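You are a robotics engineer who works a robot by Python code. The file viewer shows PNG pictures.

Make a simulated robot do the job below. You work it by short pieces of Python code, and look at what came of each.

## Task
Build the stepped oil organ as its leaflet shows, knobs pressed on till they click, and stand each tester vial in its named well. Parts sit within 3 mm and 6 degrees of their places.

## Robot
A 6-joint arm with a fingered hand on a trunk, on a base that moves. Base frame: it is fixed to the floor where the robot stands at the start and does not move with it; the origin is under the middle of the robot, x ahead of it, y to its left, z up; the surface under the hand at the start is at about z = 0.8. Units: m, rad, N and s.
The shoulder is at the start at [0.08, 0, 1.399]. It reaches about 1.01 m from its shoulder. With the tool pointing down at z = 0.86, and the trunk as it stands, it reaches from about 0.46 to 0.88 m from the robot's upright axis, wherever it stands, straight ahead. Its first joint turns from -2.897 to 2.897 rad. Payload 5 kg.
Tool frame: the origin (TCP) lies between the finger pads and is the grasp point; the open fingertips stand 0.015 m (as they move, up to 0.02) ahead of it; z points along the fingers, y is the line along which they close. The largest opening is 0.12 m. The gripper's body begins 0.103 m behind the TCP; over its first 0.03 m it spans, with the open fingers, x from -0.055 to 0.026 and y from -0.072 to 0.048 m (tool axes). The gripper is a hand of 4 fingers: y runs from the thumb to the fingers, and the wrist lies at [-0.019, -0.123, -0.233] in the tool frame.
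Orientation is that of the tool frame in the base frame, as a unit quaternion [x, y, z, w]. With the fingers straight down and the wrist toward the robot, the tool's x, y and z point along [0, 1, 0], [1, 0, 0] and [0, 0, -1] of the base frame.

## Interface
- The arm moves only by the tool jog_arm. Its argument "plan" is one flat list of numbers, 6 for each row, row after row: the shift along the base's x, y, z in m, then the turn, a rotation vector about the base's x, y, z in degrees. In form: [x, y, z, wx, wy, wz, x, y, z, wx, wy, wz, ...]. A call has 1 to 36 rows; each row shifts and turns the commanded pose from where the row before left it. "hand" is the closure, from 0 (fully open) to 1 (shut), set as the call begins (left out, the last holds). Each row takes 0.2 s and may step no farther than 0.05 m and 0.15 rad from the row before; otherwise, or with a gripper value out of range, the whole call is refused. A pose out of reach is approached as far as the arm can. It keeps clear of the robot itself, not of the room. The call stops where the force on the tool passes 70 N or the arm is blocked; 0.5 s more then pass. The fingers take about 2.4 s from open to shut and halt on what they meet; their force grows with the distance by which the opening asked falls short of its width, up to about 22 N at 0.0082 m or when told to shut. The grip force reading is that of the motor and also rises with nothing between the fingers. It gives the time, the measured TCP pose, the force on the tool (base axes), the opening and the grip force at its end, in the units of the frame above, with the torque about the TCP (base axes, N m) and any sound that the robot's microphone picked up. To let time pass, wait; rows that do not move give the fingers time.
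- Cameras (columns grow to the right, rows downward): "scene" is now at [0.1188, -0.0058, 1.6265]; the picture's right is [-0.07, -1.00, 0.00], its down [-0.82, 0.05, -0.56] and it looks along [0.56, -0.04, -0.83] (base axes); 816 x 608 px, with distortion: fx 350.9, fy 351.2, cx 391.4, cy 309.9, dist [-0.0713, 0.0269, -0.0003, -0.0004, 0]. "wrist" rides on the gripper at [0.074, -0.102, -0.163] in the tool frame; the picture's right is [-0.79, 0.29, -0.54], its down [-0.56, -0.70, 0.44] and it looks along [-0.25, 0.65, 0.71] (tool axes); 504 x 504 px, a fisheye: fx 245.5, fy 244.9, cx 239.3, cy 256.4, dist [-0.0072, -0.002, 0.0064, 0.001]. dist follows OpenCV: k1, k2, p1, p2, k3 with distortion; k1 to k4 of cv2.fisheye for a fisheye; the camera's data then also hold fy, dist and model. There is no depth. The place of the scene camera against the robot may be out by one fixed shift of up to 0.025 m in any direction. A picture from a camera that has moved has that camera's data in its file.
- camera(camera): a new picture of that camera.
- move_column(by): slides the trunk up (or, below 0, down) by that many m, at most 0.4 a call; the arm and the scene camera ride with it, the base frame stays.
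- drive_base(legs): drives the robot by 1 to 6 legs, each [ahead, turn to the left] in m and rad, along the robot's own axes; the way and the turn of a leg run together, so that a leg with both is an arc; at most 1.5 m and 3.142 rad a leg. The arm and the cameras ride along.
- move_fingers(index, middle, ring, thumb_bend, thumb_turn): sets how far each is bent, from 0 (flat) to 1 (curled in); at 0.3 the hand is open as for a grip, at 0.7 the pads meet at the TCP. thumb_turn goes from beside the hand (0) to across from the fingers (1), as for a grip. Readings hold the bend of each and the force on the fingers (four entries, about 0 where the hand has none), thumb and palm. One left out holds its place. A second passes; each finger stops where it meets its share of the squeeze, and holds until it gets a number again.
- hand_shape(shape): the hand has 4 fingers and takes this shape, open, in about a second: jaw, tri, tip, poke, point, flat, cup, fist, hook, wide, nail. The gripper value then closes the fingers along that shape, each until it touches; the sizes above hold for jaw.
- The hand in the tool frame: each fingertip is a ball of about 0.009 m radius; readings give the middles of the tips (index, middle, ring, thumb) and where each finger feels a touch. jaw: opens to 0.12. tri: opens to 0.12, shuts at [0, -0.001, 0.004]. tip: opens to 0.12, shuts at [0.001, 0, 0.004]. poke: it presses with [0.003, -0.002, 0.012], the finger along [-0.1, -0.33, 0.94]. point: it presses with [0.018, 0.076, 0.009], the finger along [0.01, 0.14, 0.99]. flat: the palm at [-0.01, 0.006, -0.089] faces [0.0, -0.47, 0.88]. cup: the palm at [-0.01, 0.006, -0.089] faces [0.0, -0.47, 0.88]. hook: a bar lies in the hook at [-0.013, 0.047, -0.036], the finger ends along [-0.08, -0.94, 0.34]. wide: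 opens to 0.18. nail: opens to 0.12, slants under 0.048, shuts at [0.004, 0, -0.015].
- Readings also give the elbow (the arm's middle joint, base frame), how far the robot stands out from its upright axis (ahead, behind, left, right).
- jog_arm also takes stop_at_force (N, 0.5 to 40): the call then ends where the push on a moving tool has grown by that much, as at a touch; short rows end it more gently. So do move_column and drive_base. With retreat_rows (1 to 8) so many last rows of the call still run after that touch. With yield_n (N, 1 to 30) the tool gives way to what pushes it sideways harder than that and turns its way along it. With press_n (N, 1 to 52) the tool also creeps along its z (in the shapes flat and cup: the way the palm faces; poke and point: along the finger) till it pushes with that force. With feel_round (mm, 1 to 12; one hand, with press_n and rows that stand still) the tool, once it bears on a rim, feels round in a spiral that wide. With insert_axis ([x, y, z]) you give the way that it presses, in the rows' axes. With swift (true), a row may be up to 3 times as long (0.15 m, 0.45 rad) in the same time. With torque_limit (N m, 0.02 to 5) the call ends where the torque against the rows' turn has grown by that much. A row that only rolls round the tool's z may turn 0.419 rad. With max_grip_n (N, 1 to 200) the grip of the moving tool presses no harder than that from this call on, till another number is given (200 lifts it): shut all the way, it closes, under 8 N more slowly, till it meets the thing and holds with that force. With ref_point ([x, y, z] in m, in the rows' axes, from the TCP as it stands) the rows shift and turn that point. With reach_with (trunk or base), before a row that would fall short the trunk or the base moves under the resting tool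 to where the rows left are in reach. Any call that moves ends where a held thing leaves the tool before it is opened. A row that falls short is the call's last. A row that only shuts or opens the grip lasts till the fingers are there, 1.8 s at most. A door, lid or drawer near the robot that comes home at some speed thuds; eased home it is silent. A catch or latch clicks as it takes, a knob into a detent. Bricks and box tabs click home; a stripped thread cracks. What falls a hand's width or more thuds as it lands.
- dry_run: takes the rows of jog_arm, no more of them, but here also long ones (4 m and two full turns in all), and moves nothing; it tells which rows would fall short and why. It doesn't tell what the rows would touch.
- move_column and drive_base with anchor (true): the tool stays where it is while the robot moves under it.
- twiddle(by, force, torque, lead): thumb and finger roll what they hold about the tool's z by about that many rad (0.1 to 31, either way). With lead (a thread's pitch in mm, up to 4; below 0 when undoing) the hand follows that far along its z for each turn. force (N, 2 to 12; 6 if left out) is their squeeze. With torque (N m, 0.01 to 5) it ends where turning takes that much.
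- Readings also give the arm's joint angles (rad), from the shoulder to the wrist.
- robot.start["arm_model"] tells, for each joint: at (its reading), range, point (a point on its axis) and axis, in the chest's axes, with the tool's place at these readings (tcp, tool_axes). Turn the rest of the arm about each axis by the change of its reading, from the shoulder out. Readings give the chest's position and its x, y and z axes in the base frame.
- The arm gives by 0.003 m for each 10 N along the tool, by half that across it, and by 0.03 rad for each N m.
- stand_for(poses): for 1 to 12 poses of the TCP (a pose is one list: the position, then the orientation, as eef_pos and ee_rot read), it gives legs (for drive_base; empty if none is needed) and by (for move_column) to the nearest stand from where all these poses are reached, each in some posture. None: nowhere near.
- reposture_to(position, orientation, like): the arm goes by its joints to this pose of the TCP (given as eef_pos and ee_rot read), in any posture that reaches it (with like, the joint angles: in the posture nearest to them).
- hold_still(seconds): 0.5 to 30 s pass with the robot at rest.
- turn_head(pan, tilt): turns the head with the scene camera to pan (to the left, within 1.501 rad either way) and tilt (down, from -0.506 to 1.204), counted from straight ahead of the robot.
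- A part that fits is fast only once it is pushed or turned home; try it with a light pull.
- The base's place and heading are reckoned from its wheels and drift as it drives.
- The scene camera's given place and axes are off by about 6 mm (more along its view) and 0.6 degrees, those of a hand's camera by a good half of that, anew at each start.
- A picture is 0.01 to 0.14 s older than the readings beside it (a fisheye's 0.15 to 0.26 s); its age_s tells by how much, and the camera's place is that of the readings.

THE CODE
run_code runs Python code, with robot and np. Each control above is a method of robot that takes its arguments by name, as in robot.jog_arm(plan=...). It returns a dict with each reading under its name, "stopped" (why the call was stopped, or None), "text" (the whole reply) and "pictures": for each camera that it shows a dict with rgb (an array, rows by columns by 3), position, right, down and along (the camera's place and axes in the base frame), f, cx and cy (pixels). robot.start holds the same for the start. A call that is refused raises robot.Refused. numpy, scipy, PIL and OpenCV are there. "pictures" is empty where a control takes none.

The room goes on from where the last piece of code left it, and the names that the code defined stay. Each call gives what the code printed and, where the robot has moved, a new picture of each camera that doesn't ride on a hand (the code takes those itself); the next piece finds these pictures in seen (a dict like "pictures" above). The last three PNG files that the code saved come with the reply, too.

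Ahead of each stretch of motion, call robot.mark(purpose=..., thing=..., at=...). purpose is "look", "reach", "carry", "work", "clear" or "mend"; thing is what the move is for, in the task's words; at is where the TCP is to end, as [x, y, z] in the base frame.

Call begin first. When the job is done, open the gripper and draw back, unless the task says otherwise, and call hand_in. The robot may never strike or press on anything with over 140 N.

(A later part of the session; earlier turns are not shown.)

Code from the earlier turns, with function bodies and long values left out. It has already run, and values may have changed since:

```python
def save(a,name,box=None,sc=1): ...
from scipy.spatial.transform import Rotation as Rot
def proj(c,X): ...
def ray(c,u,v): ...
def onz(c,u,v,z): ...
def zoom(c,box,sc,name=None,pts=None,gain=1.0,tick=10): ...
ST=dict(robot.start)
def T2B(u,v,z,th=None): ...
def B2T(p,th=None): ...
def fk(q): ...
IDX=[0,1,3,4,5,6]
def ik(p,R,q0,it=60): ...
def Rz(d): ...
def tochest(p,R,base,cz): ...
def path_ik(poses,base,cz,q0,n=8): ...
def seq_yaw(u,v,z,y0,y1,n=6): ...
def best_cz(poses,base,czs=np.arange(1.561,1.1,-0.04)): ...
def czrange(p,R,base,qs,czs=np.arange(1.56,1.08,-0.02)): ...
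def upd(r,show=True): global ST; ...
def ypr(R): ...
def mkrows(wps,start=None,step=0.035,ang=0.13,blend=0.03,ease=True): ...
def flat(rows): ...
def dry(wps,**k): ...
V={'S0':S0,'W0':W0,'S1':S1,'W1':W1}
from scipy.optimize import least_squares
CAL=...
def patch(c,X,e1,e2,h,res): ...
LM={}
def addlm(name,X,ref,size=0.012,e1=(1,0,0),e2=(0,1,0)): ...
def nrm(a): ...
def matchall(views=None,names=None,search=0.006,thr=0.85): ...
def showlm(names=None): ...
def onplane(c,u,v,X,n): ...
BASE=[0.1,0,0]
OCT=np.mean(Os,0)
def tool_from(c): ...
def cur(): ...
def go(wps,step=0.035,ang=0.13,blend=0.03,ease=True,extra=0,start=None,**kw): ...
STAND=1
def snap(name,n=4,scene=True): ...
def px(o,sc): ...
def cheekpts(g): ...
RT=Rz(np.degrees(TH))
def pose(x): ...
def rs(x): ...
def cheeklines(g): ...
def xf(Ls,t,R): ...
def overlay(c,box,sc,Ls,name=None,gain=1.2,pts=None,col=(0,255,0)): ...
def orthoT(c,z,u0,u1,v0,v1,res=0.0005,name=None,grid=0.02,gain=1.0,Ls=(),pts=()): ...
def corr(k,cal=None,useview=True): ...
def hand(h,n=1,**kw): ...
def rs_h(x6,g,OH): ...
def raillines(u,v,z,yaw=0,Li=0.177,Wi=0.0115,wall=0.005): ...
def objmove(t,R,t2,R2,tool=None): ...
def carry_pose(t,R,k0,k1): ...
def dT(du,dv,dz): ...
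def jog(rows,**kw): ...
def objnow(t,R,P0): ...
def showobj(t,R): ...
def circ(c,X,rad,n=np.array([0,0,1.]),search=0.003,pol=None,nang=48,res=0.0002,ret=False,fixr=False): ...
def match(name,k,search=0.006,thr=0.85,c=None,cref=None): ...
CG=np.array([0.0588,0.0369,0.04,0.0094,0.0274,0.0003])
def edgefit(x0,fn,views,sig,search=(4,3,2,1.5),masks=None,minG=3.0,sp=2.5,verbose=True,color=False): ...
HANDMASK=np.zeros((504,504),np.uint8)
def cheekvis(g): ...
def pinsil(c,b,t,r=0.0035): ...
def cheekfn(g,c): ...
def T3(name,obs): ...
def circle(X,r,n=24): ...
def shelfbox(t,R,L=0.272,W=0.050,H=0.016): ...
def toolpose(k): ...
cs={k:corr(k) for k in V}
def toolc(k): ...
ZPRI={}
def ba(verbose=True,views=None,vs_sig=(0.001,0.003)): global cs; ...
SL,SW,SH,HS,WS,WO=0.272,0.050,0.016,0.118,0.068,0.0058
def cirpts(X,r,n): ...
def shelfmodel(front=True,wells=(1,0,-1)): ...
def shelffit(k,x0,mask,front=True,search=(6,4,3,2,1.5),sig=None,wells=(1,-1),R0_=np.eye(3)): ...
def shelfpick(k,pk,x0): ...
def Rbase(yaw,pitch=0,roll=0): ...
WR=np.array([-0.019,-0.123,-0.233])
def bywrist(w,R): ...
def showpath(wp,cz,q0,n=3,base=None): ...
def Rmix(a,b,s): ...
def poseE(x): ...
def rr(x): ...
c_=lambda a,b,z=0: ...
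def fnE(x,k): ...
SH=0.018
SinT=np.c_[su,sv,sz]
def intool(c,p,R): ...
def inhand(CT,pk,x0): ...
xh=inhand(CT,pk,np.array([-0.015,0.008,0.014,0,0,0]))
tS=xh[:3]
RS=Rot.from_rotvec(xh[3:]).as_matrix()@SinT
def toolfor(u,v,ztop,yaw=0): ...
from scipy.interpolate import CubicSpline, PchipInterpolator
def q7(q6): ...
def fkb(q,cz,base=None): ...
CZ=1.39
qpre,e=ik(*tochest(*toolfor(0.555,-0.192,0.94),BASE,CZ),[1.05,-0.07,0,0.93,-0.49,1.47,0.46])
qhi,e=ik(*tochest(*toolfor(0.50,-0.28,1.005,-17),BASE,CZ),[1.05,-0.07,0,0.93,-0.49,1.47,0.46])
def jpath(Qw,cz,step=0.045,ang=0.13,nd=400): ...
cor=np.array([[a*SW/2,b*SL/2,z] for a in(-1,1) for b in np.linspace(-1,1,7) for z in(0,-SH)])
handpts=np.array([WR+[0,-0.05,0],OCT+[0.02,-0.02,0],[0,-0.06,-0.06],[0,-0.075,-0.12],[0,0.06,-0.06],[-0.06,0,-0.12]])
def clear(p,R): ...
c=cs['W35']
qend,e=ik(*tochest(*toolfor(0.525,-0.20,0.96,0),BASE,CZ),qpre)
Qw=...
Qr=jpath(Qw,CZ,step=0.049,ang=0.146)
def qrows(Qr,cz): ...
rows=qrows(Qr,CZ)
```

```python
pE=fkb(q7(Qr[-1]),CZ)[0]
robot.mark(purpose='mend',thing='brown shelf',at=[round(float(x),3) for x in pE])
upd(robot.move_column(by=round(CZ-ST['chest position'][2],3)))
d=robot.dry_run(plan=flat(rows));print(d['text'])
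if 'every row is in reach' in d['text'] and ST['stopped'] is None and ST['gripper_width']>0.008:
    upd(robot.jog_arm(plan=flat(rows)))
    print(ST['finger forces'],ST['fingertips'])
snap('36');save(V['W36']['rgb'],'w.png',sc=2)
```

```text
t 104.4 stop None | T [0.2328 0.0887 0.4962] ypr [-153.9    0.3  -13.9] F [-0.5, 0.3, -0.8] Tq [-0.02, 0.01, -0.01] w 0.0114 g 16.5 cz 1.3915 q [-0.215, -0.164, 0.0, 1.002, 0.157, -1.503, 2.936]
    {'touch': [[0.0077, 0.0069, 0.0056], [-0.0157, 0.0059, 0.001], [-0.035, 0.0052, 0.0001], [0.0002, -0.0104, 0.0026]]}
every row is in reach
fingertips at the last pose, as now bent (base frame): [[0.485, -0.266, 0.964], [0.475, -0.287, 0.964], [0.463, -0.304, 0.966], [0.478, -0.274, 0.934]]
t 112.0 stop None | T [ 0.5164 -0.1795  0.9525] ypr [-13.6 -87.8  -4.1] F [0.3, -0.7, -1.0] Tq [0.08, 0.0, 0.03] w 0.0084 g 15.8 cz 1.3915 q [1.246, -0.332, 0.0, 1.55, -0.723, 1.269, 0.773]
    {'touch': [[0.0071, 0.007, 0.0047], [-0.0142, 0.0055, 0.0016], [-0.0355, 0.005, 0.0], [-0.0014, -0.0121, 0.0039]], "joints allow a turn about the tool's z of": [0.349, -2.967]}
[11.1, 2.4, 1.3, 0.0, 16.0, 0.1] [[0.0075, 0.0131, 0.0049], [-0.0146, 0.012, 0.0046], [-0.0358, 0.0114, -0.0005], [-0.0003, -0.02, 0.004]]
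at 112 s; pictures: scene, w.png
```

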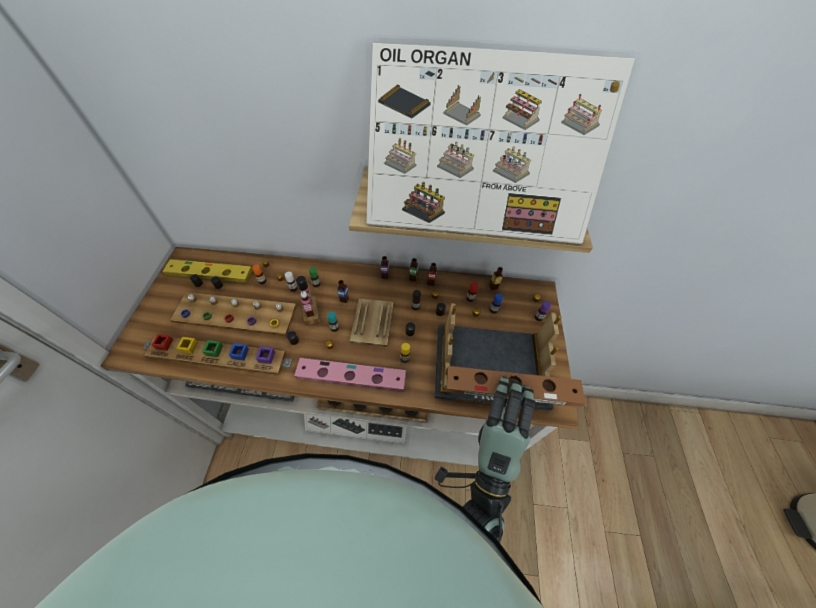

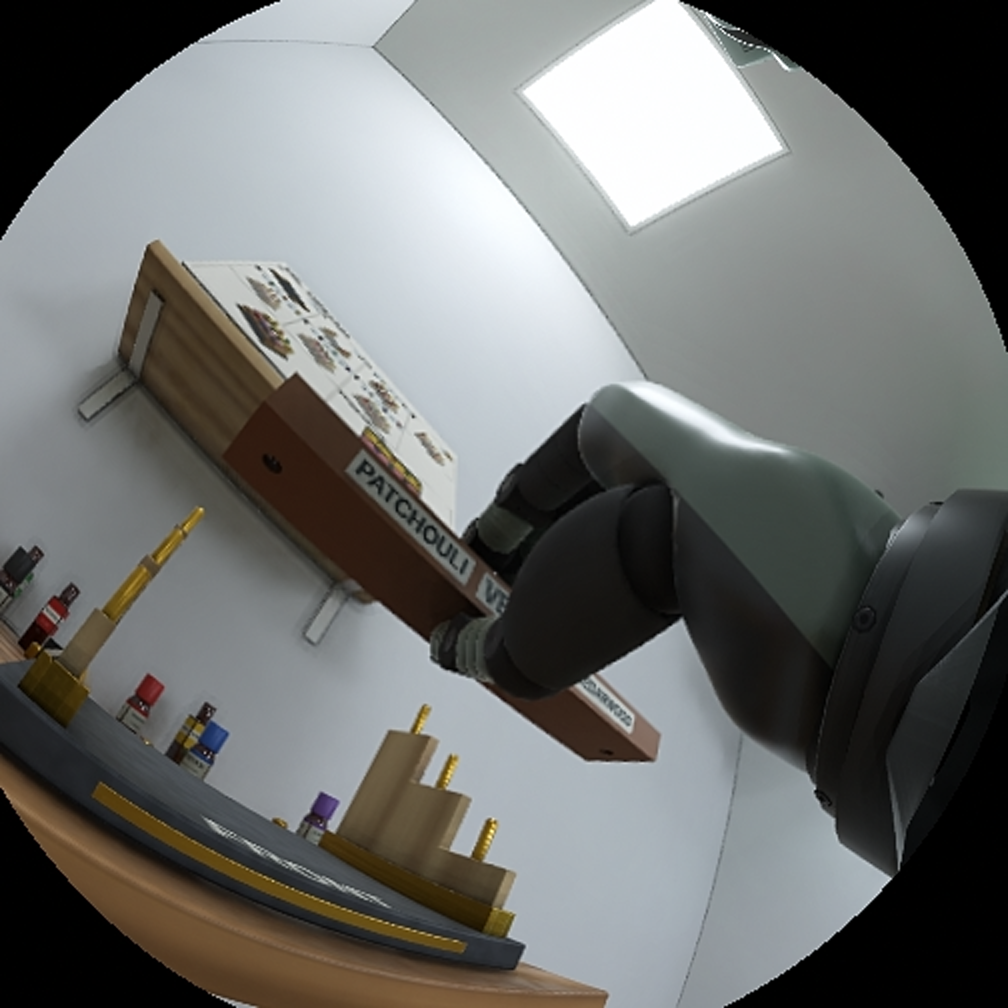

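```python
print(len(LM),ZPRI)
print({k:np.round(v,4) for k,v in CAL.items() if k not in('view','stand')})
zoom(V['W36'],(0,230,140,380),7,'a.png',gain=1.3)
zoom(V['W36'],(150,330,340,490),5,'b.png',gain=1.3)
zoom(V['S36'],(425,295,595,425),6,'c.png',gain=1.3)
```

```text
51 {'pk_h1': (0.8165, 0.001), 'pk_h2': (0.8165, 0.001), 'pk_l1': (0.8165, 0.001), 'pk_l2': (0.8165, 0.001), 'pk_l3': (0.8165, 0.001), 'pk_w1': (0.8165, 0.001), 'pk_w2': (0.8165, 0.001), 'pk_w3': (0.8165, 0.001), 'br_h1': (0.8165, 0.001), 'br_w1': (0.8165, 0.001), 'br_w2': (0.8165, 0.001), 'br_w3': (0.8165, 0.001), 'br_l1': (0.8165, 0.001), 'br_l2': (0.8165, 0.001), 'br_l3': (0.8165, 0.001), 'ye_h1': (0.8165, 0.001), 'ye_h2': (0.8165, 0.001), 'ye_w1': (0.8165, 0.001), 'ye_w2': (0.8165, 0.001), 'ye_w3': (0.8165, 0.001), 'ye_l1': (0.8165, 0.001), 'ye_l2': (0.8165, 0.001), 'br_h2': (0.8165, 0.001)}
{'W': array([ 0.0032,  0.0007, -0.0059, -0.0071, -0.0018, -0.0024]), 'S': array([ 0.0222, -0.0051,  0.005 , -0.0047, -0.004 , -0.0009]), 'WI': array([-0.0018,  0.0012, -0.0019, -0.0002, -0.0001]), 'SI': array([ 0.0021, -0.0003,  0.0003,  0.002 , -0.0007])}
at 112 s; pictures: a.png, b.png, c.png
```

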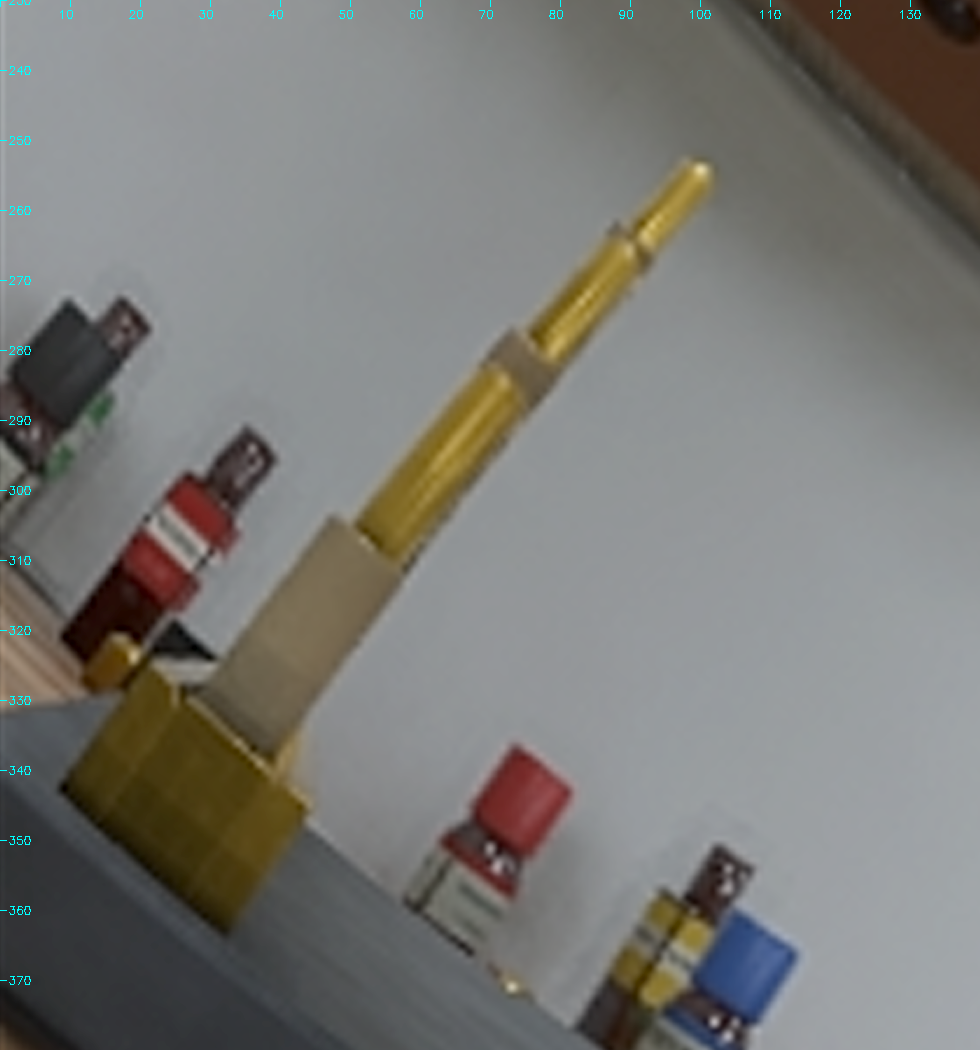

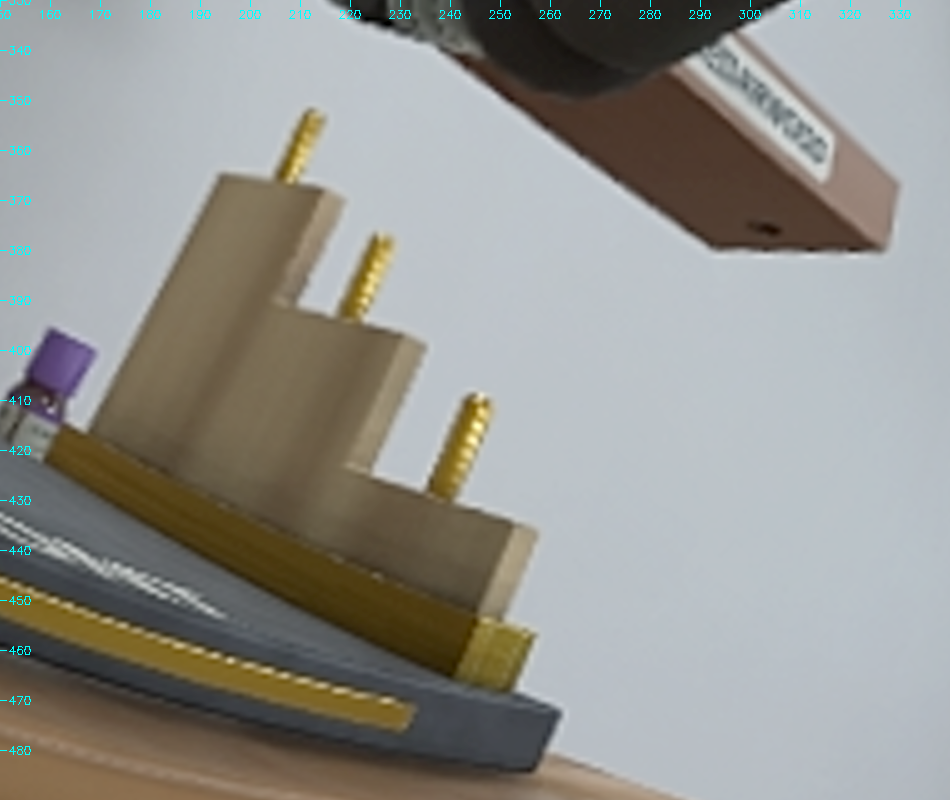

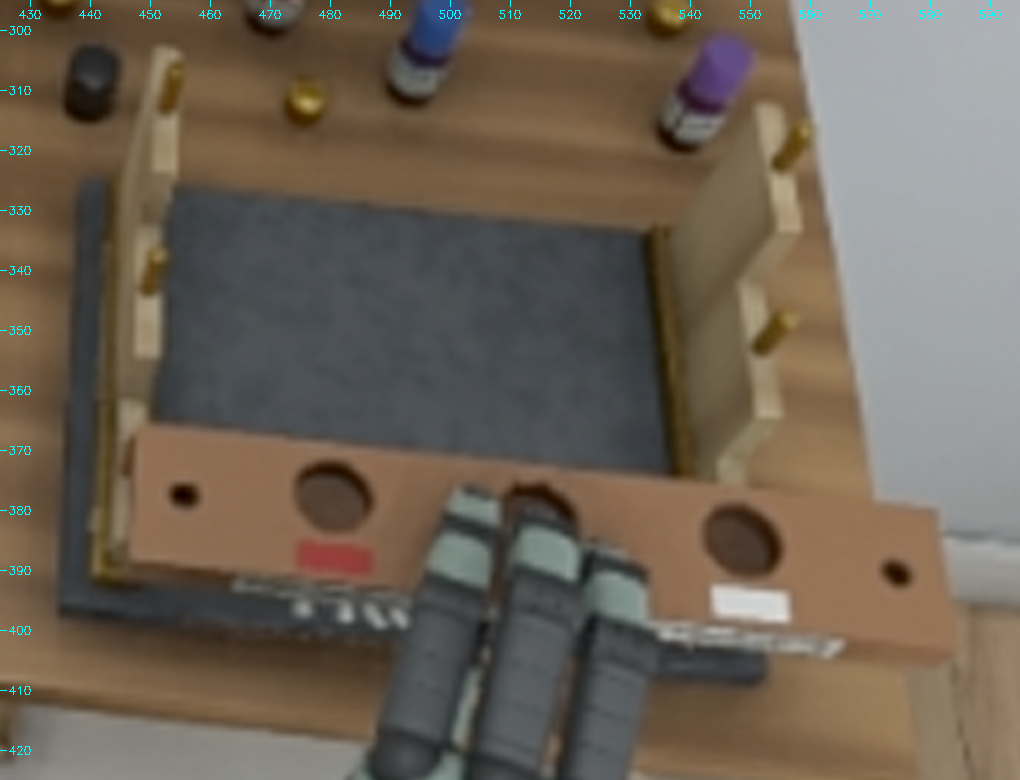

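```python
print(CG)
for n in LM:
    if n.startswith('br_'): LM[n]['auto']=False
matchall(['S36']);ba()
print([n for n in LM if 'S36' in LM[n]['obs']], CAL['view'].get('S36'))
```

```text
[0.0588 0.0369 0.04   0.0094 0.0274 0.0003]
W [ 3.2  0.8 -5.9 -7.1 -1.8 -2.4 -1.8  1.2 -1.9 -0.2 -0.1] sd [0.5 0.5 0.6 1.6 1.7 1.4 1.3 0.4 1.2 1.  0.7]
S [22.1 -5.2  4.9 -4.8 -4.  -0.9  2.3 -0.3  0.3  2.  -0.8]
{0: array([-1.9, -0.1, -1.5]), 1: array([0., 0., 0.])}
{'W22': (22, 0.11), 'W23': (6, 0.1), 'S23': (35, 0.08), 'W24': (4, 0.12), 'W25': (5, 0.14), 'W29': (14, 0.08), 'S29': (35, 0.06), 'S36': (35, 0.07)}
['pk_h1', 'pk_h2', 'pk_l1', 'pk_l2', 'pk_l3', 'pk_w1', 'pk_w2', 'pk_w3', 'ringY', 'brd1', 'brd2', 'screw', 'nb1', 'ringP', 'ringR', 'ringG', 'ye_h2', 'ye_w1', 'ye_w2', 'ye_w3', 'ye_l1', 'ye_l2', 'lf0', 'lf1', 'lf2', 'lf3', 'lf4', 'lf5', 'lf6', 'lf7', 'lf8', 'lf9', 'lf10', 'lf11', 'lf12'] [-0.0002 -0.0001 -0.0002 -0.0004  0.0002  0.0003]
at 112 s; pictures: none, as the robot has not moved
```

```python
# generic joint fit: point picks first
CP=cheekpts(CG)
a_=px((0,230),7);b_=px((150,330),5);c_=px((425,295),6)
obsR={'W36':dict(p1t=b_(481,396),p2t=b_(384,235),p3t=b_(317,111),t1fr=b_(539,528),t1fl=b_(513,516),t2fr=b_(428,344),t2fl=b_(403,332),t3fr=b_(345,198),t3fl=b_(323,187),t3bl=b_(219,175),t1bl=b_(341,468),t2bl=b_(272,302)),
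      'S36':dict(p2t=c_(790,316),p3t=c_(803,128),p3b=c_(782,165),p2b=c_(762,349),t3fl=c_(776,233),t3fr=c_(802,234),t3bl=c_(755,102),t3br=c_(780,104),t2fl=c_(756,417),t2fr=c_(781,418))}
obsL={'W36':dict(p1t=a_(505,374),p2t=a_(630,243),p3t=a_(702,165),t1fl=a_(333,515),t1fr=a_(403,574),t2fl=a_(514,328),t2fr=a_(561,371)),
      'S36':dict(p3t=c_(175,67),p3b=c_(169,108),p2t=c_(157,254),p2b=c_(151,291),t3fl=c_(153,170),t3fr=c_(178,172),t3bl=c_(156,46),t3br=c_(180,48),t2fl=c_(134,356),t2fr=c_(160,358))}
def withview(k,d):
    cal=dict(CAL);cal['view']=dict(CAL['view']);cal['view'][k]=np.array(d);return corr(k,cal)
def rr(x):
    cc={'W36':withview('W36',x[12:18]),'S36':cs['S36']};o=[]
    for ob,xx in((obsL,x[:6]),(obsR,x[6:12])):
        t,R=pose(xx)
        for k in ob:
            for n,uv in ob[k].items(): o.append((proj(cc[k],t+R@CP[n])-uv)/0.4)
    o.append(x[12:15]/0.002);o.append(x[15:18]/0.004)
    for xx in(x[:6],x[6:12]): o.append([(xx[2]-0.818)/0.002,xx[3]/0.02,xx[4]/0.01,xx[5]/0.02])
    return np.concatenate(o)
f=least_squares(rr,np.r_[0.635,-0.0735,0.818,0,0,0,0.635,-0.3095,0.818,0,0,0,np.zeros(6)],loss='soft_l1')
xL,xR,dv=f.x[:6],f.x[6:12],f.x[12:];print(xL[:3].round(4),np.degrees(xL[3:]).round(2),xR[:3].round(4),np.degrees(xR[3:]).round(2),(dv*1000).round(1));print((f.fun*0.4).round(1))
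for xx in(xL,xR):
    t,R=pose(xx);print([B2T(t+R@CP['p%dt'%i]).round(4) for i in(1,2,3)])
```

```text
[ 0.6342 -0.0749  0.8203] [-0.87 -0.58 -0.1 ] [ 0.6347 -0.3106  0.8183] [-0.12  0.22 -0.64] [ 1.   4.4 -2.3 -3.9 -1.2 -2.3]
[-0.4  1.1 -0.8  0.6  0.   0.1  0.1 -0.4  0.1  0.2  0.  -1.   0.3 -0.5  0.2  0.  -0.4 -0.2  0.3  0.2 -0.2 -0.3 -0.1  0.2 -0.1  0.2  0.1 -0.2  0.1 -0.2  0.2
  0.1 -0.   0.2 -0.9  0.4 -0.5  0.6 -0.8  1.   0.2  0.1  0.4  0.7 -0.3 -0.2  0.2 -0.3  0.1  0.4  0.4 -0.1  0.2 -0.7  0.7 -0.9 -0.1 -0.7 -0.7 -0.2  0.5 -0.2
 -0.5  0.1 -0.5 -0.   0.1 -0.4 -0.1 -0.2  0.4  0.1  0.2  0.2 -0.  -0.  -0.   0.2  0.2  0.9 -0.5 -0.4 -0.1 -0.2  0.5 -0.3 -0.4 -0.   0.1 -0.   0.2 -0.2]
[array([ 0.575 , -0.0739,  0.8839]), array([ 0.6334, -0.0733,  0.9245]), array([ 0.6918, -0.0728,  0.9651])]
[array([ 0.5764, -0.3098,  0.8828]), array([ 0.6354, -0.3104,  0.9226]), array([ 0.6943, -0.3109,  0.9624])]
at 112 s; pictures: none, as the robot has not moved
```

```python
def cheekboxes(g=CG):
    D,h1,dh,t,ph,po=g
    return [(np.array([(i-2.5)*D,-t/2,0]),np.array([1.5*D,t/2,h1+dh*(i-1)])) for i in(1,2,3)]
def cheekedges(g=CG):
    P=cheekpts(g);Ls=[]
    seq=['b0f','t1f','t1b','t2f','t2b','t3f','t3b','b0b']
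    for s_ in 'lr': Ls+=[(P[a+s_],P[b+s_]) for a,b in zip(seq[:-1],seq[1:])]
    Ls+=[(P[a+'l'],P[a+'r']) for a in seq[1:-1]]
    return Ls
def boxedges(lo,hi):
    Ls=[]
    for ax in range(3):
        o=[i for i in range(3) if i!=ax]
        for a in(lo,hi):
            for b in(lo,hi):
                p=np.zeros(3);p[o[0]]=a[o[0]];p[o[1]]=b[o[1]];q=p.copy();p[ax]=lo[ax];q[ax]=hi[ax];Ls.append((p,q))
    return Ls
SLO,SHI=np.array([-SW/2,-SL/2,-SH]),np.array([SW/2,SL/2,0])
def shelfedges(wells=(1,0,-1)):
    Ls=boxedges(SLO,SHI)
    for w in wells: Ls+=cirpts(np.array([WO,w*WS,0]),0.0132,12)
    for h in(1,-1):
        for z in(0,-SH): Ls+=cirpts(np.array([0,h*HS,z]),0.005,6)
    return Ls
def subdiv(Ls,l=0.012):
    o=[]
    for a,b in Ls:
        n=max(1,int(round(np.linalg.norm(b-a)/l)));o+=[(a+(b-a)*i/n,a+(b-a)*(i+1)/n) for i in range(n)]
    return np.array(o)
def hidden(X,cam,boxes,sh=0.0003):
    h=np.zeros(len(X),bool)
    for t,R,lo,hi in boxes:
        a=(X-t)@R;b=(cam-t)@R;d=b-a;d[np.abs(d)<1e-9]=1e-9
        t0=(lo+sh-a)/d;t1=(hi-sh-a)/d
        tn=np.minimum(t0,t1).max(1);tf=np.maximum(t0,t1).min(1)
        h|=(tn<tf)&(tf>0)&(tn<1)
    return h
CE=subdiv(cheekedges());SE=subdiv(shelfedges())
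def railbox(x): 
    t,R=pose(x);return (t,R,np.array([-0.0935,-0.011,-0.02]),np.array([0.0935,0.011,0.0145]))
def sceneboxes(xL,xR,shelves):
    B=[railbox(xL),railbox(xR)]
    for x in(xL,xR): B+=[pose(x)+b for b in cheekboxes()]
    for x in shelves: B.append(pose(x)+(SLO,SHI))
    return B
def pinsegs(x,cam,fr=((0.1,0.45),(0.45,0.8))):
    t,R=pose(x);o=[]
    for i in(1,2,3):
        b=t+R@CP['p%db'%i];tp=t+R@CP['p%dt'%i];d=np.cross(tp-b,b-cam);d/=np.linalg.norm(d)
        o+=[(b+(tp-b)*f0+s*0.0035*d,b+(tp-b)*f1+s*0.0035*d) for s in(1,-1) for f0,f1 in fr]
    return np.array(o)
def allsegs(xL,xR,shelves,cam):
    o=[]
    for x in(xL,xR):
        t,R=pose(x);o+=[CE@R.T+t,pinsegs(x,cam)]
    for x in shelves:
        t,R=pose(x);o.append(SE@R.T+t)
    return np.concatenate(o)
def rigid(X,d,o): return (X-o)@Rot.from_rotvec(d[3:]).as_matrix().T+o+d[:3]
def xof(t,R): return np.r_[B2T(t),Rot.from_matrix(RT.T@R).as_rotvec()]
cs['W36']=withview('W36',dv)
p,R=toolc('W36');xS=xof(p+R@tS,R@RS);print(xS)
m36=np.zeros((608,816),bool);m36[372:440,484:538]=True
def jointfit(kW,kS,xL,xR,xS,mW,mS,others=[],csig=(0.001,0.01),search=(4,3,2,1.5,1.2)):
    views={k:cs[k] for k in(kW,kS) if k};B=sceneboxes(xL,xR,[xS]+others);vis={}
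    for k,c in views.items():
        A=allsegs(xL,xR,[xS]+others,c['position']);vis[k]=~(hidden(A[:,0],c['position'],B)|hidden(A[:,1],c['position'],B))
    def fn(x,k):
        A=allsegs(x[:6],x[6:12],[x[12:18]]+others,views[k]['position'])[vis[k]]
        return rigid(A,x[18:24],views[k]['position']) if k==kW else A
    x=edgefit(np.r_[xL,xR,xS,np.zeros(6)],fn,views,([csig[0]]*3+[csig[1]]*3)*2+[0.005]*3+[0.05]*3+[0.002]*3+[0.004]*3,search=search,masks={kW:mW,kS:mS},sp=2.0)
    for nm,xx in zip(('L','R','S','cam'),x.reshape(4,6)): print(nm,xx[:3].round(4),np.degrees(xx[3:]).round(2))
    return x,fn
x,fn=jointfit('W36','S36',xL,xR,xS,HANDMASK,m36)
overlay(cs['W36'],(0,170,340,470),3,fn(x,'W36'),'a.png');overlay(cs['S36'],(425,295,595,425),6,fn(x,'S36'),'b.png')
def report(x,i=1):
    t,R=pose(x[12:18])
    for nm,xx,h in(('L',x[:6],1),('R',x[6:12],-1)):
        tt,RR=pose(xx);pt=B2T(tt+RR@CP['p%dt'%i]);ho=B2T(t+R@np.array([0,h*HS,-SH]));print(nm,'pin top',pt.round(4),'hole',ho.round(4),'pin-hole mm',((pt-ho)*1000).round(1))
report(x)
```

```text
[ 0.5216 -0.2016  0.9562  0.0054  0.0081 -0.0065]
edgefit n 938 med 0.18 inl 0.87
L [ 0.6339 -0.0738  0.8193] [-0.67  0.08 -0.71]
R [ 0.6352 -0.3102  0.819 ] [-0.14 -0.18 -0.8 ]
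S [ 0.5219 -0.1994  0.9565] [-1.33  4.1  -1.24]
cam [-0.0027 -0.0035  0.0009] [0.19 0.22 0.57]
L pin top [ 0.5755 -0.0723  0.8836] hole [ 0.5231 -0.0819  0.9357] pin-hole mm [ 52.4   9.6 -52.1]
R pin top [ 0.5765 -0.3092  0.8831] hole [ 0.5182 -0.3177  0.9414] pin-hole mm [ 58.4   8.5 -58.3]
at 112 s; pictures: a.png, b.png
```

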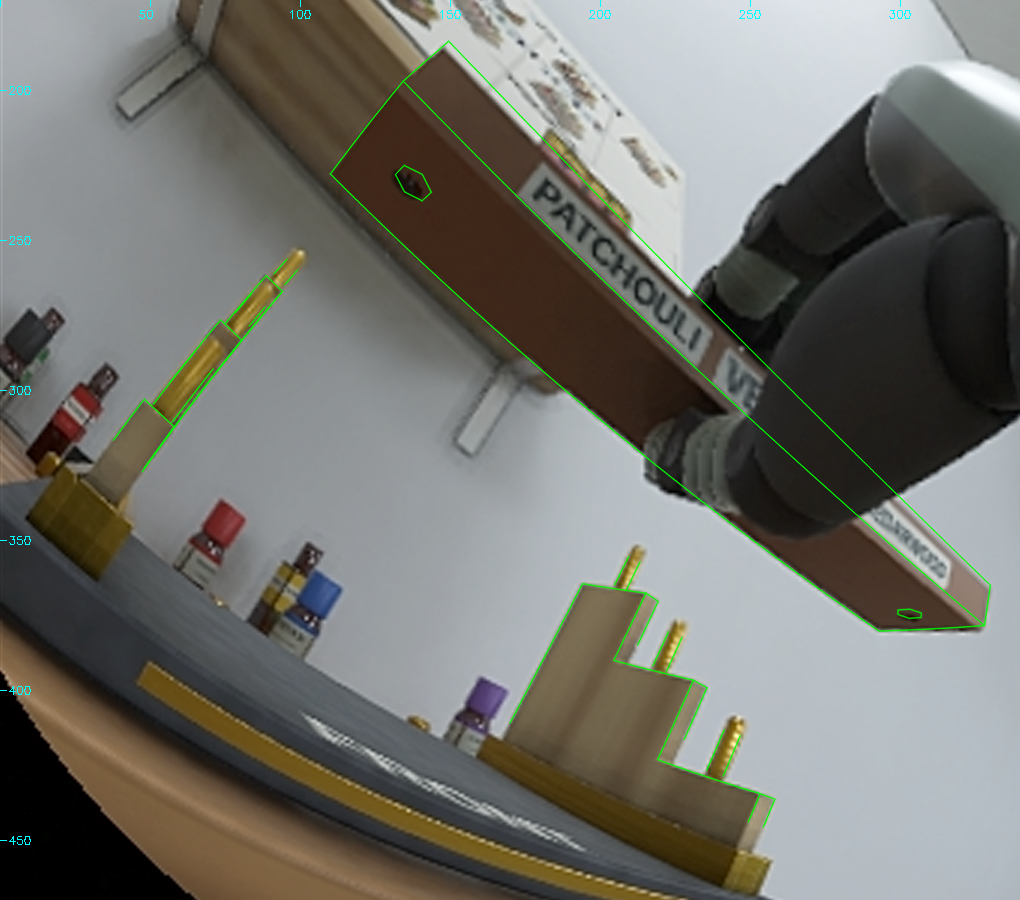

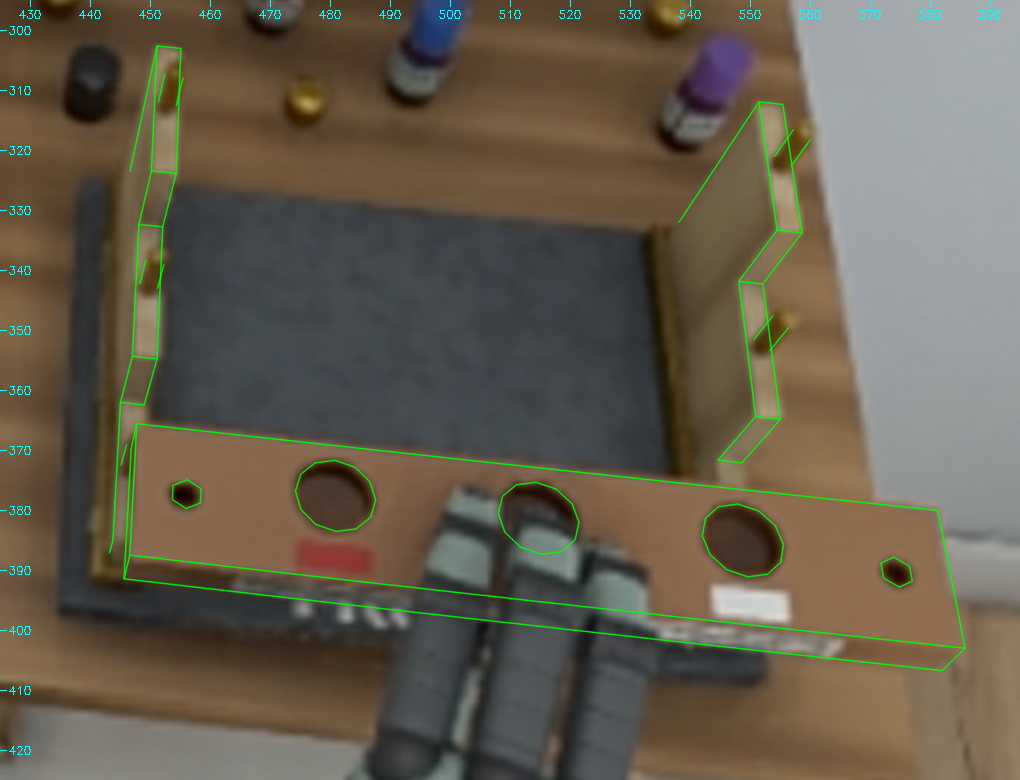

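```python
zoom(V['W36'],(100,175,200,265),10,'a.png',gain=1.8)
zoom(V['W36'],(260,325,340,390),12,'b.png',gain=1.5)
```

```text
at 112 s; pictures: a.png, b.png
```

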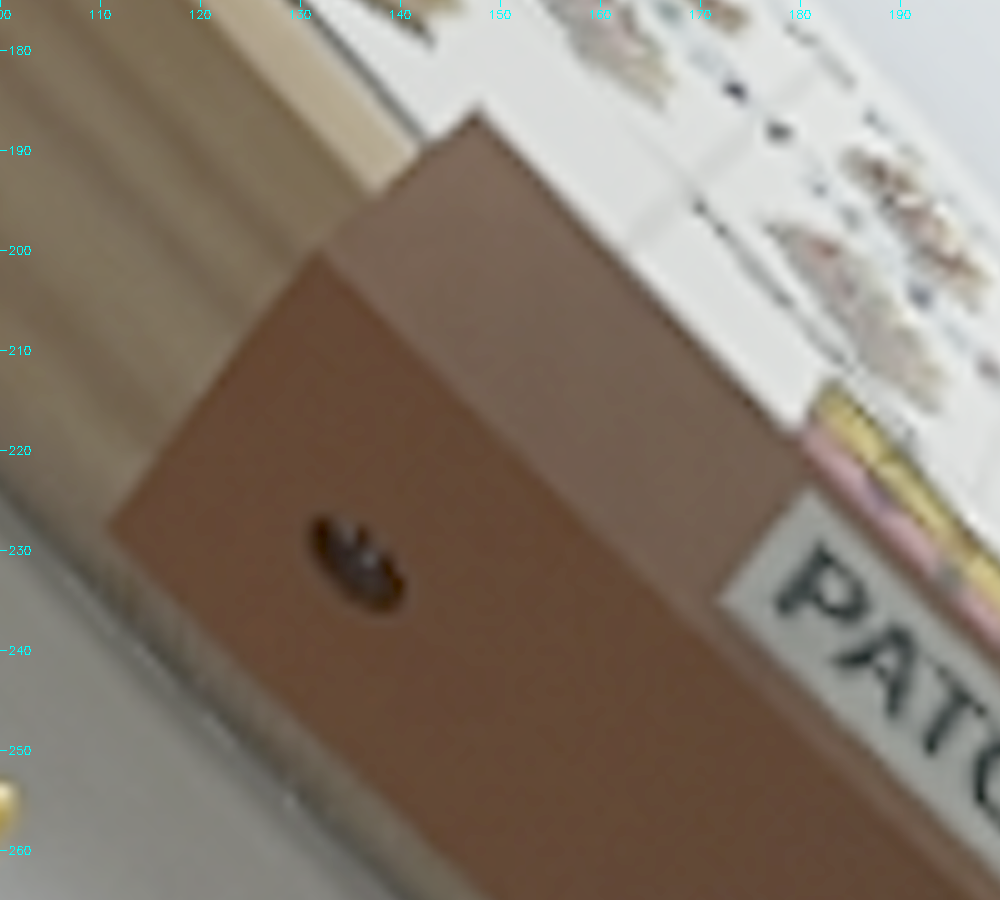

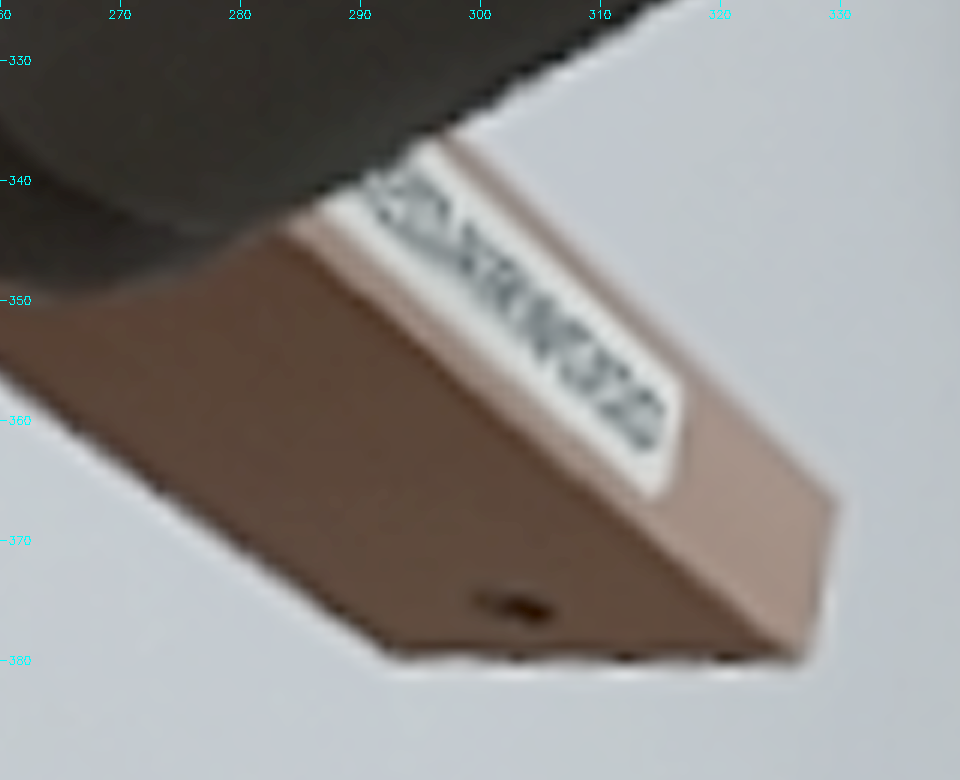

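```python
a_=px((100,175),10);b_=px((260,325),12)
pk=dict(tfl=a_(478,106),bfl=a_(315,253),bbl=a_(105,528),hlu=a_(356,564),tfr=b_(841,500),bfr=b_(805,664),bbr=b_(392,659),hru=b_(515,607))
p,R=toolc('W36');CT=intool(cs['W36'],p,R)
xh=inhand(CT,pk,xh);tS=xh[:3];RS=Rot.from_rotvec(xh[3:]).as_matrix()@SinT
xS=xof(p+R@tS,R@RS);print(xS[:3],np.degrees(xS[3:]))
x,fn=jointfit('W36','S36',xL,xR,xS,HANDMASK,m36,search=(2.5,2,1.5,1.2))
overlay(cs['W36'],(0,170,340,470),3,fn(x,'W36'),'a.png');overlay(cs['S36'],(425,295,595,425),6,fn(x,'S36'),'b.png');report(x)
```

```text
[-0.0166  0.0075  0.0117] [-1.93 -1.3   2.85] [-0.5 -0.1 -0.2 -0.6  0.1  0.1  0.8  0.7  0.   0.2  0.2  0.1  0.   0.  -0.4 -0.3]
[ 0.5218 -0.2021  0.9558] [-0.9816  0.7007 -1.054 ]
edgefit n 967 med 0.17 inl 0.92
L [ 0.6338 -0.0739  0.8187] [-0.7   0.37 -0.74]
R [ 0.6352 -0.3103  0.8186] [-0.13  0.05 -0.83]
S [ 0.5221 -0.1996  0.9555] [-1.4   0.82 -1.24]
cam [-0.003  -0.0034  0.0002] [ 0.17 -0.02  0.61]
L pin top [ 0.5757 -0.0724  0.8834] hole [ 0.5243 -0.0821  0.9346] pin-hole mm [ 51.4   9.7 -51.2]
R pin top [ 0.5768 -0.3094  0.8829] hole [ 0.5193 -0.3179  0.9404] pin-hole mm [ 57.5   8.6 -57.4]
at 112 s; pictures: a.png, b.png
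```

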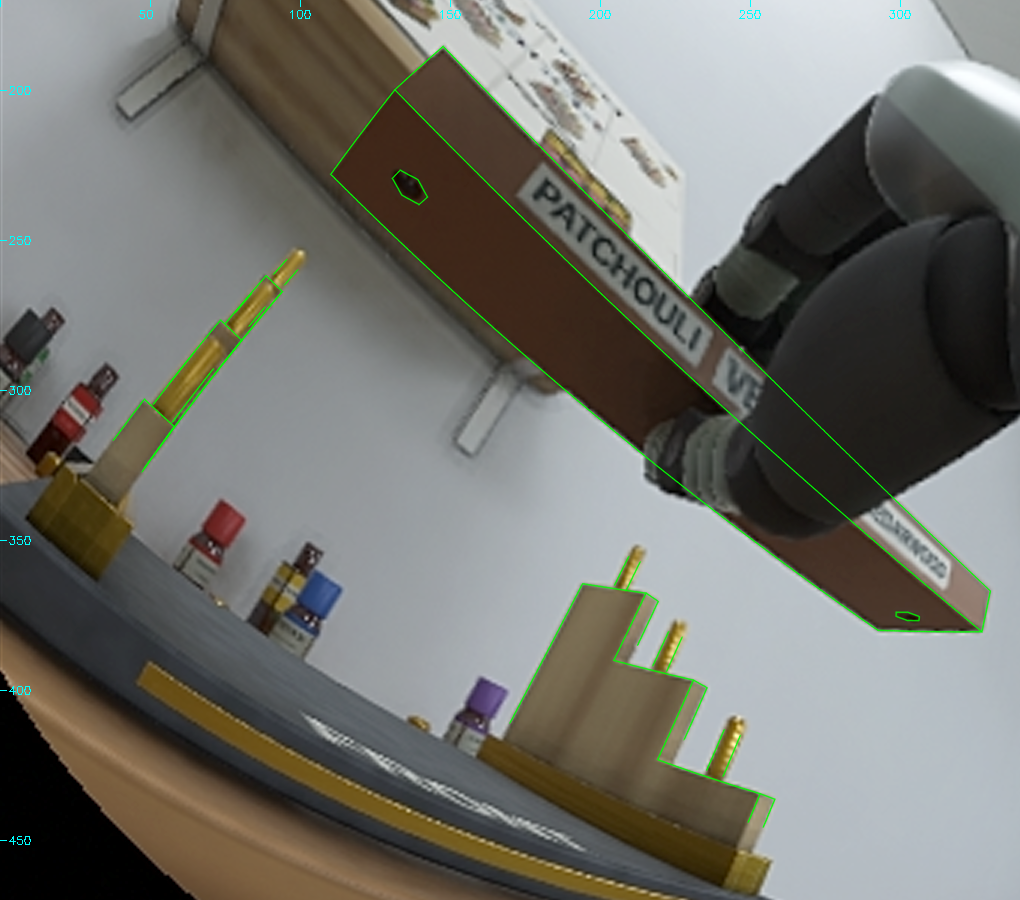

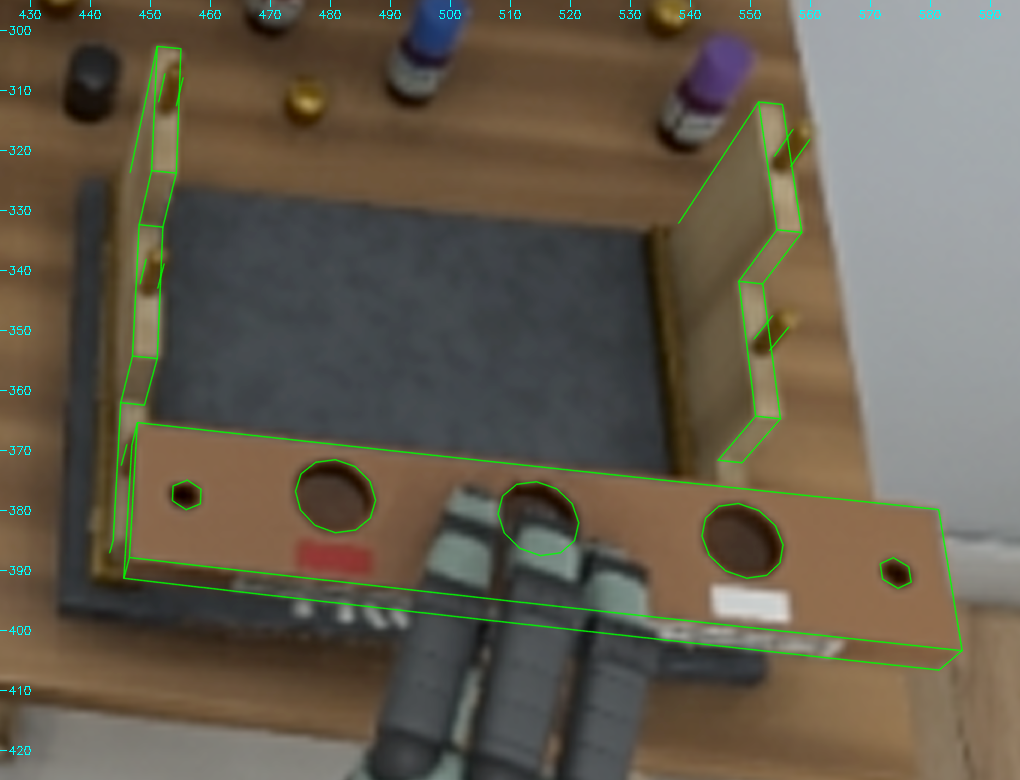

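```python
xL,xR,xS=x[:6].copy(),x[6:12].copy(),x[12:18].copy()
def pinpose(i,dz,du=0,dv=0):
    pl=pose(xL);pr=pose(xR);a=B2T(pl[0]+pl[1]@CP['p%dt'%i]);b=B2T(pr[0]+pr[1]@CP['p%dt'%i])
    m=(a+b)/2;yaw=np.degrees(np.arctan2(-(a[0]-b[0]),a[1]-b[1]))
    return T2B(m[0]+du,m[1]+dv,m[2]+dz+SH),RT@Rz(yaw)
t,R=pose(xS);P0=cur()
w1=objmove(t,R,*pinpose(1,0.026,-0.004),tool=P0);w2=objmove(t,R,*pinpose(1,0.007,-0.0005),tool=P0)
robot.mark(purpose='carry',thing='brown shelf',at=[round(float(a),3) for a in w2[0]-[0,0,0.034]])
dry([w1,w2],step=0.016)
go([w1,w2],step=0.016,blend=0.01,extra=1)
snap('37');cs['W37']=withview('W37',dv*0);V['S37']['stand']=STAND
matchall(['S37']);ba(False)
xS=xof(*objnow(t,R,P0));print(xS)
save(V['W37']['rgb'],'w.png',sc=2);zoom(V['S37'],(425,295,595,425),6,'c.png',gain=1.3)
```

```text
6 every row is in reach
fingertips at the last pose, as now bent (base frame): [[0.538, -0.268, 0.917], [0.53, -0.288, 0.916], [0.517, -0.306, 0.918], [0.533, -0.275, 0.886]]
t 113.6 stop None | T [ 0.5718 -0.1745  0.9049] ypr [-12.1 -88.3  -3. ] F [0.2, -0.3, -1.8] Tq [0.01, -0.01, 0.01] w 0.0084 g 16.2 cz 1.3915 q [1.038, -0.197, 0.0, 1.278, -0.569, 1.281, 0.555]
    {'touch': [[0.0068, 0.0065, 0.0052], [-0.0136, 0.0058, 0.0006], [-0.035, 0.0048, 0.0002], [-0.0007, -0.0118, 0.0041]], "joints allow a turn about the tool's z of": [0.698, -2.967]}
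   now [ 0.5694 -0.1736  0.9041] [-12.17 -88.34  -2.98] err mm [ 1.4 -1.7 -1.5] rows 7
[ 0.5772 -0.1926  0.9068 -0.0102  0.0016  0.0033]
at 114 s; pictures: scene, w.png, c.png
```

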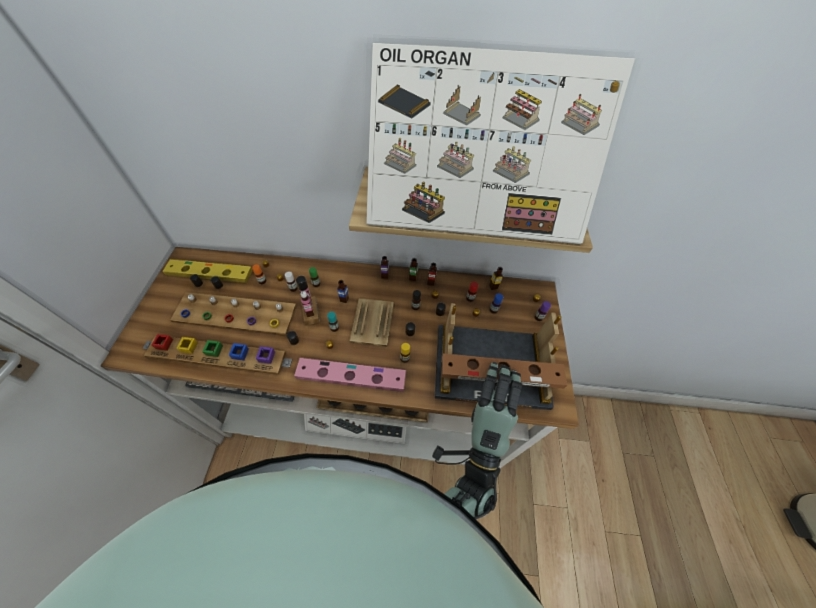

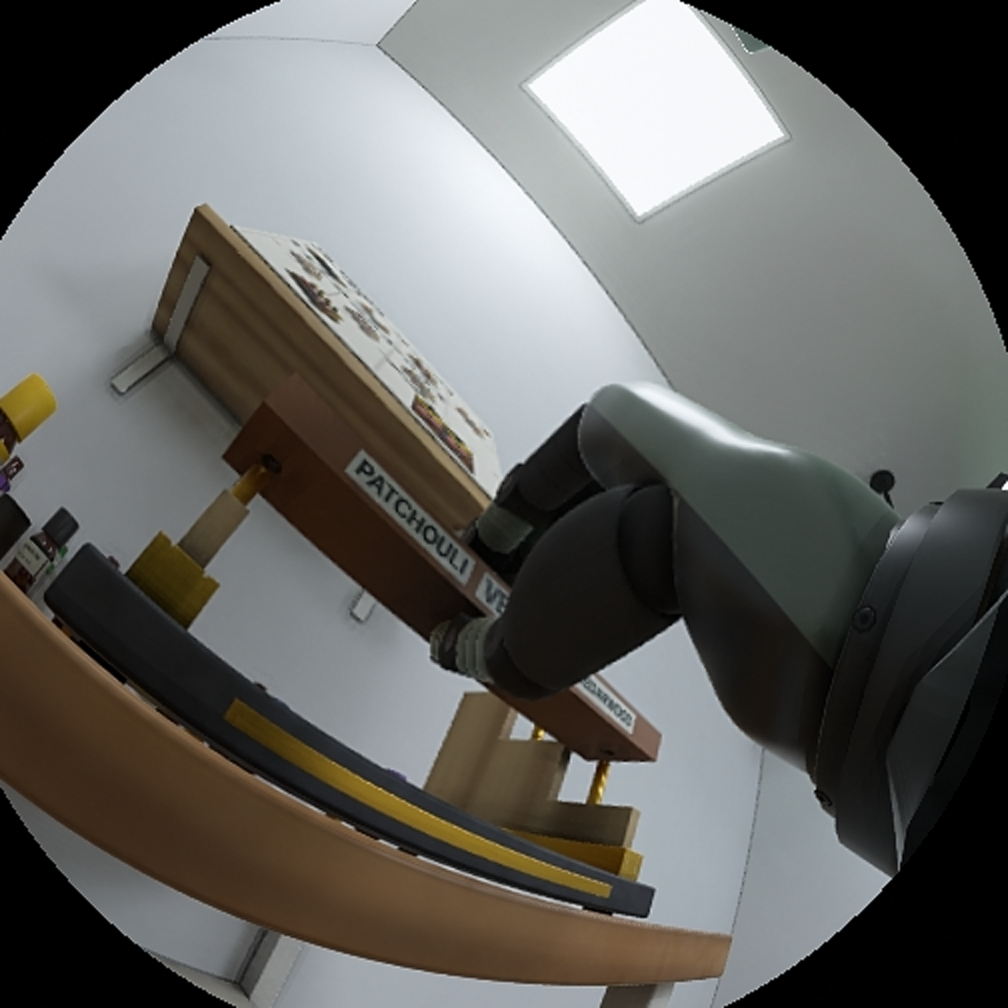

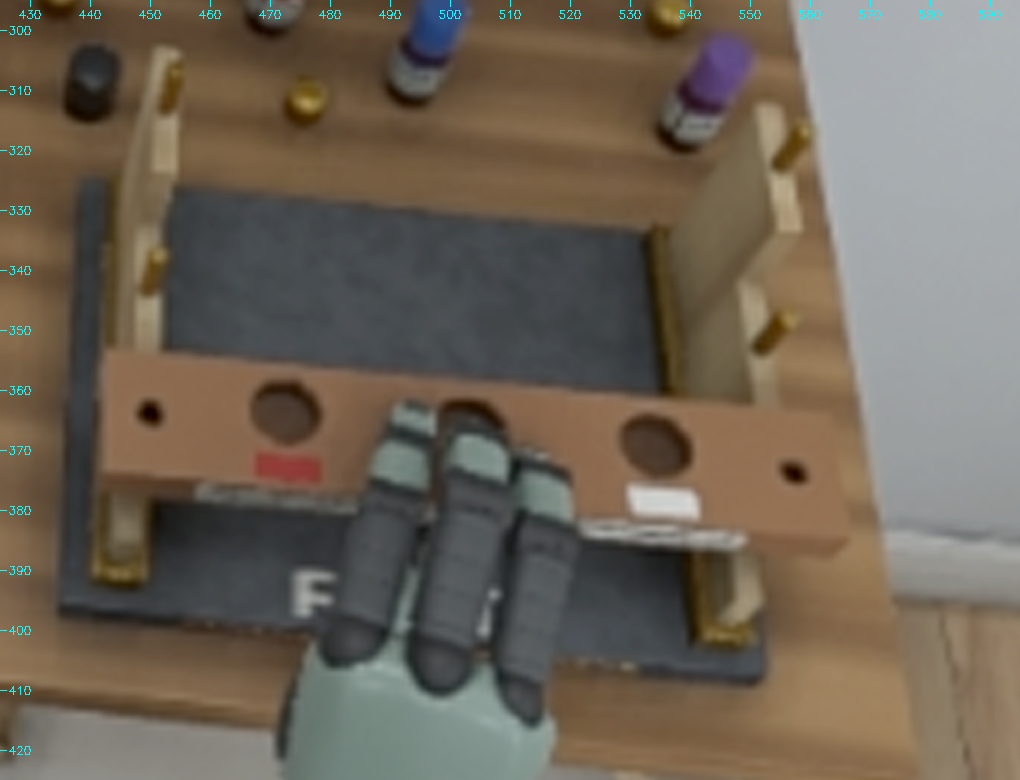

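```python
m37=np.zeros((608,816),bool);m37[358:440,472:526]=True
mW=HANDMASK.copy()
# init: keep the shelf rigid to the camera
c36=cs['W36'];p,R=toolc('W37');xS=xof(p+R@tS,R@RS)
x,fn=jointfit('W37','S37',xL,xR,xS,mW,m37,csig=(0.0003,0.003),search=(4,3,2,1.5,1.2))
overlay(cs['W37'],(70,170,340,430),3.8 if 0 else 4,fn(x,'W37'),'a.png',gain=1.6);overlay(cs['S37'],(425,295,595,425),6,fn(x,'S37'),'b.png');report(x)
zoom(V['W37'],(95,205,165,275),12,'c.png',gain=2.0)
```

```text
edgefit n 781 med 0.16 inl 0.93
L [ 0.6338 -0.0739  0.8187] [-0.63  0.33 -0.55]
R [ 0.6352 -0.3105  0.8187] [-0.13  0.05 -0.67]
S [ 0.5768 -0.1925  0.9083] [-0.26  0.1   0.38]
cam [-0.0002 -0.0006  0.0023] [-0.19 -0.22  0.29]
L pin top [ 0.5756 -0.0727  0.8833] hole [ 0.576  -0.0746  0.8897] pin-hole mm [-0.4  1.9 -6.4]
R pin top [ 0.5768 -0.3097  0.8831] hole [ 0.5776 -0.3106  0.8908] pin-hole mm [-0.8  0.9 -7.7]
at 114 s; pictures: a.png, b.png, c.png
```

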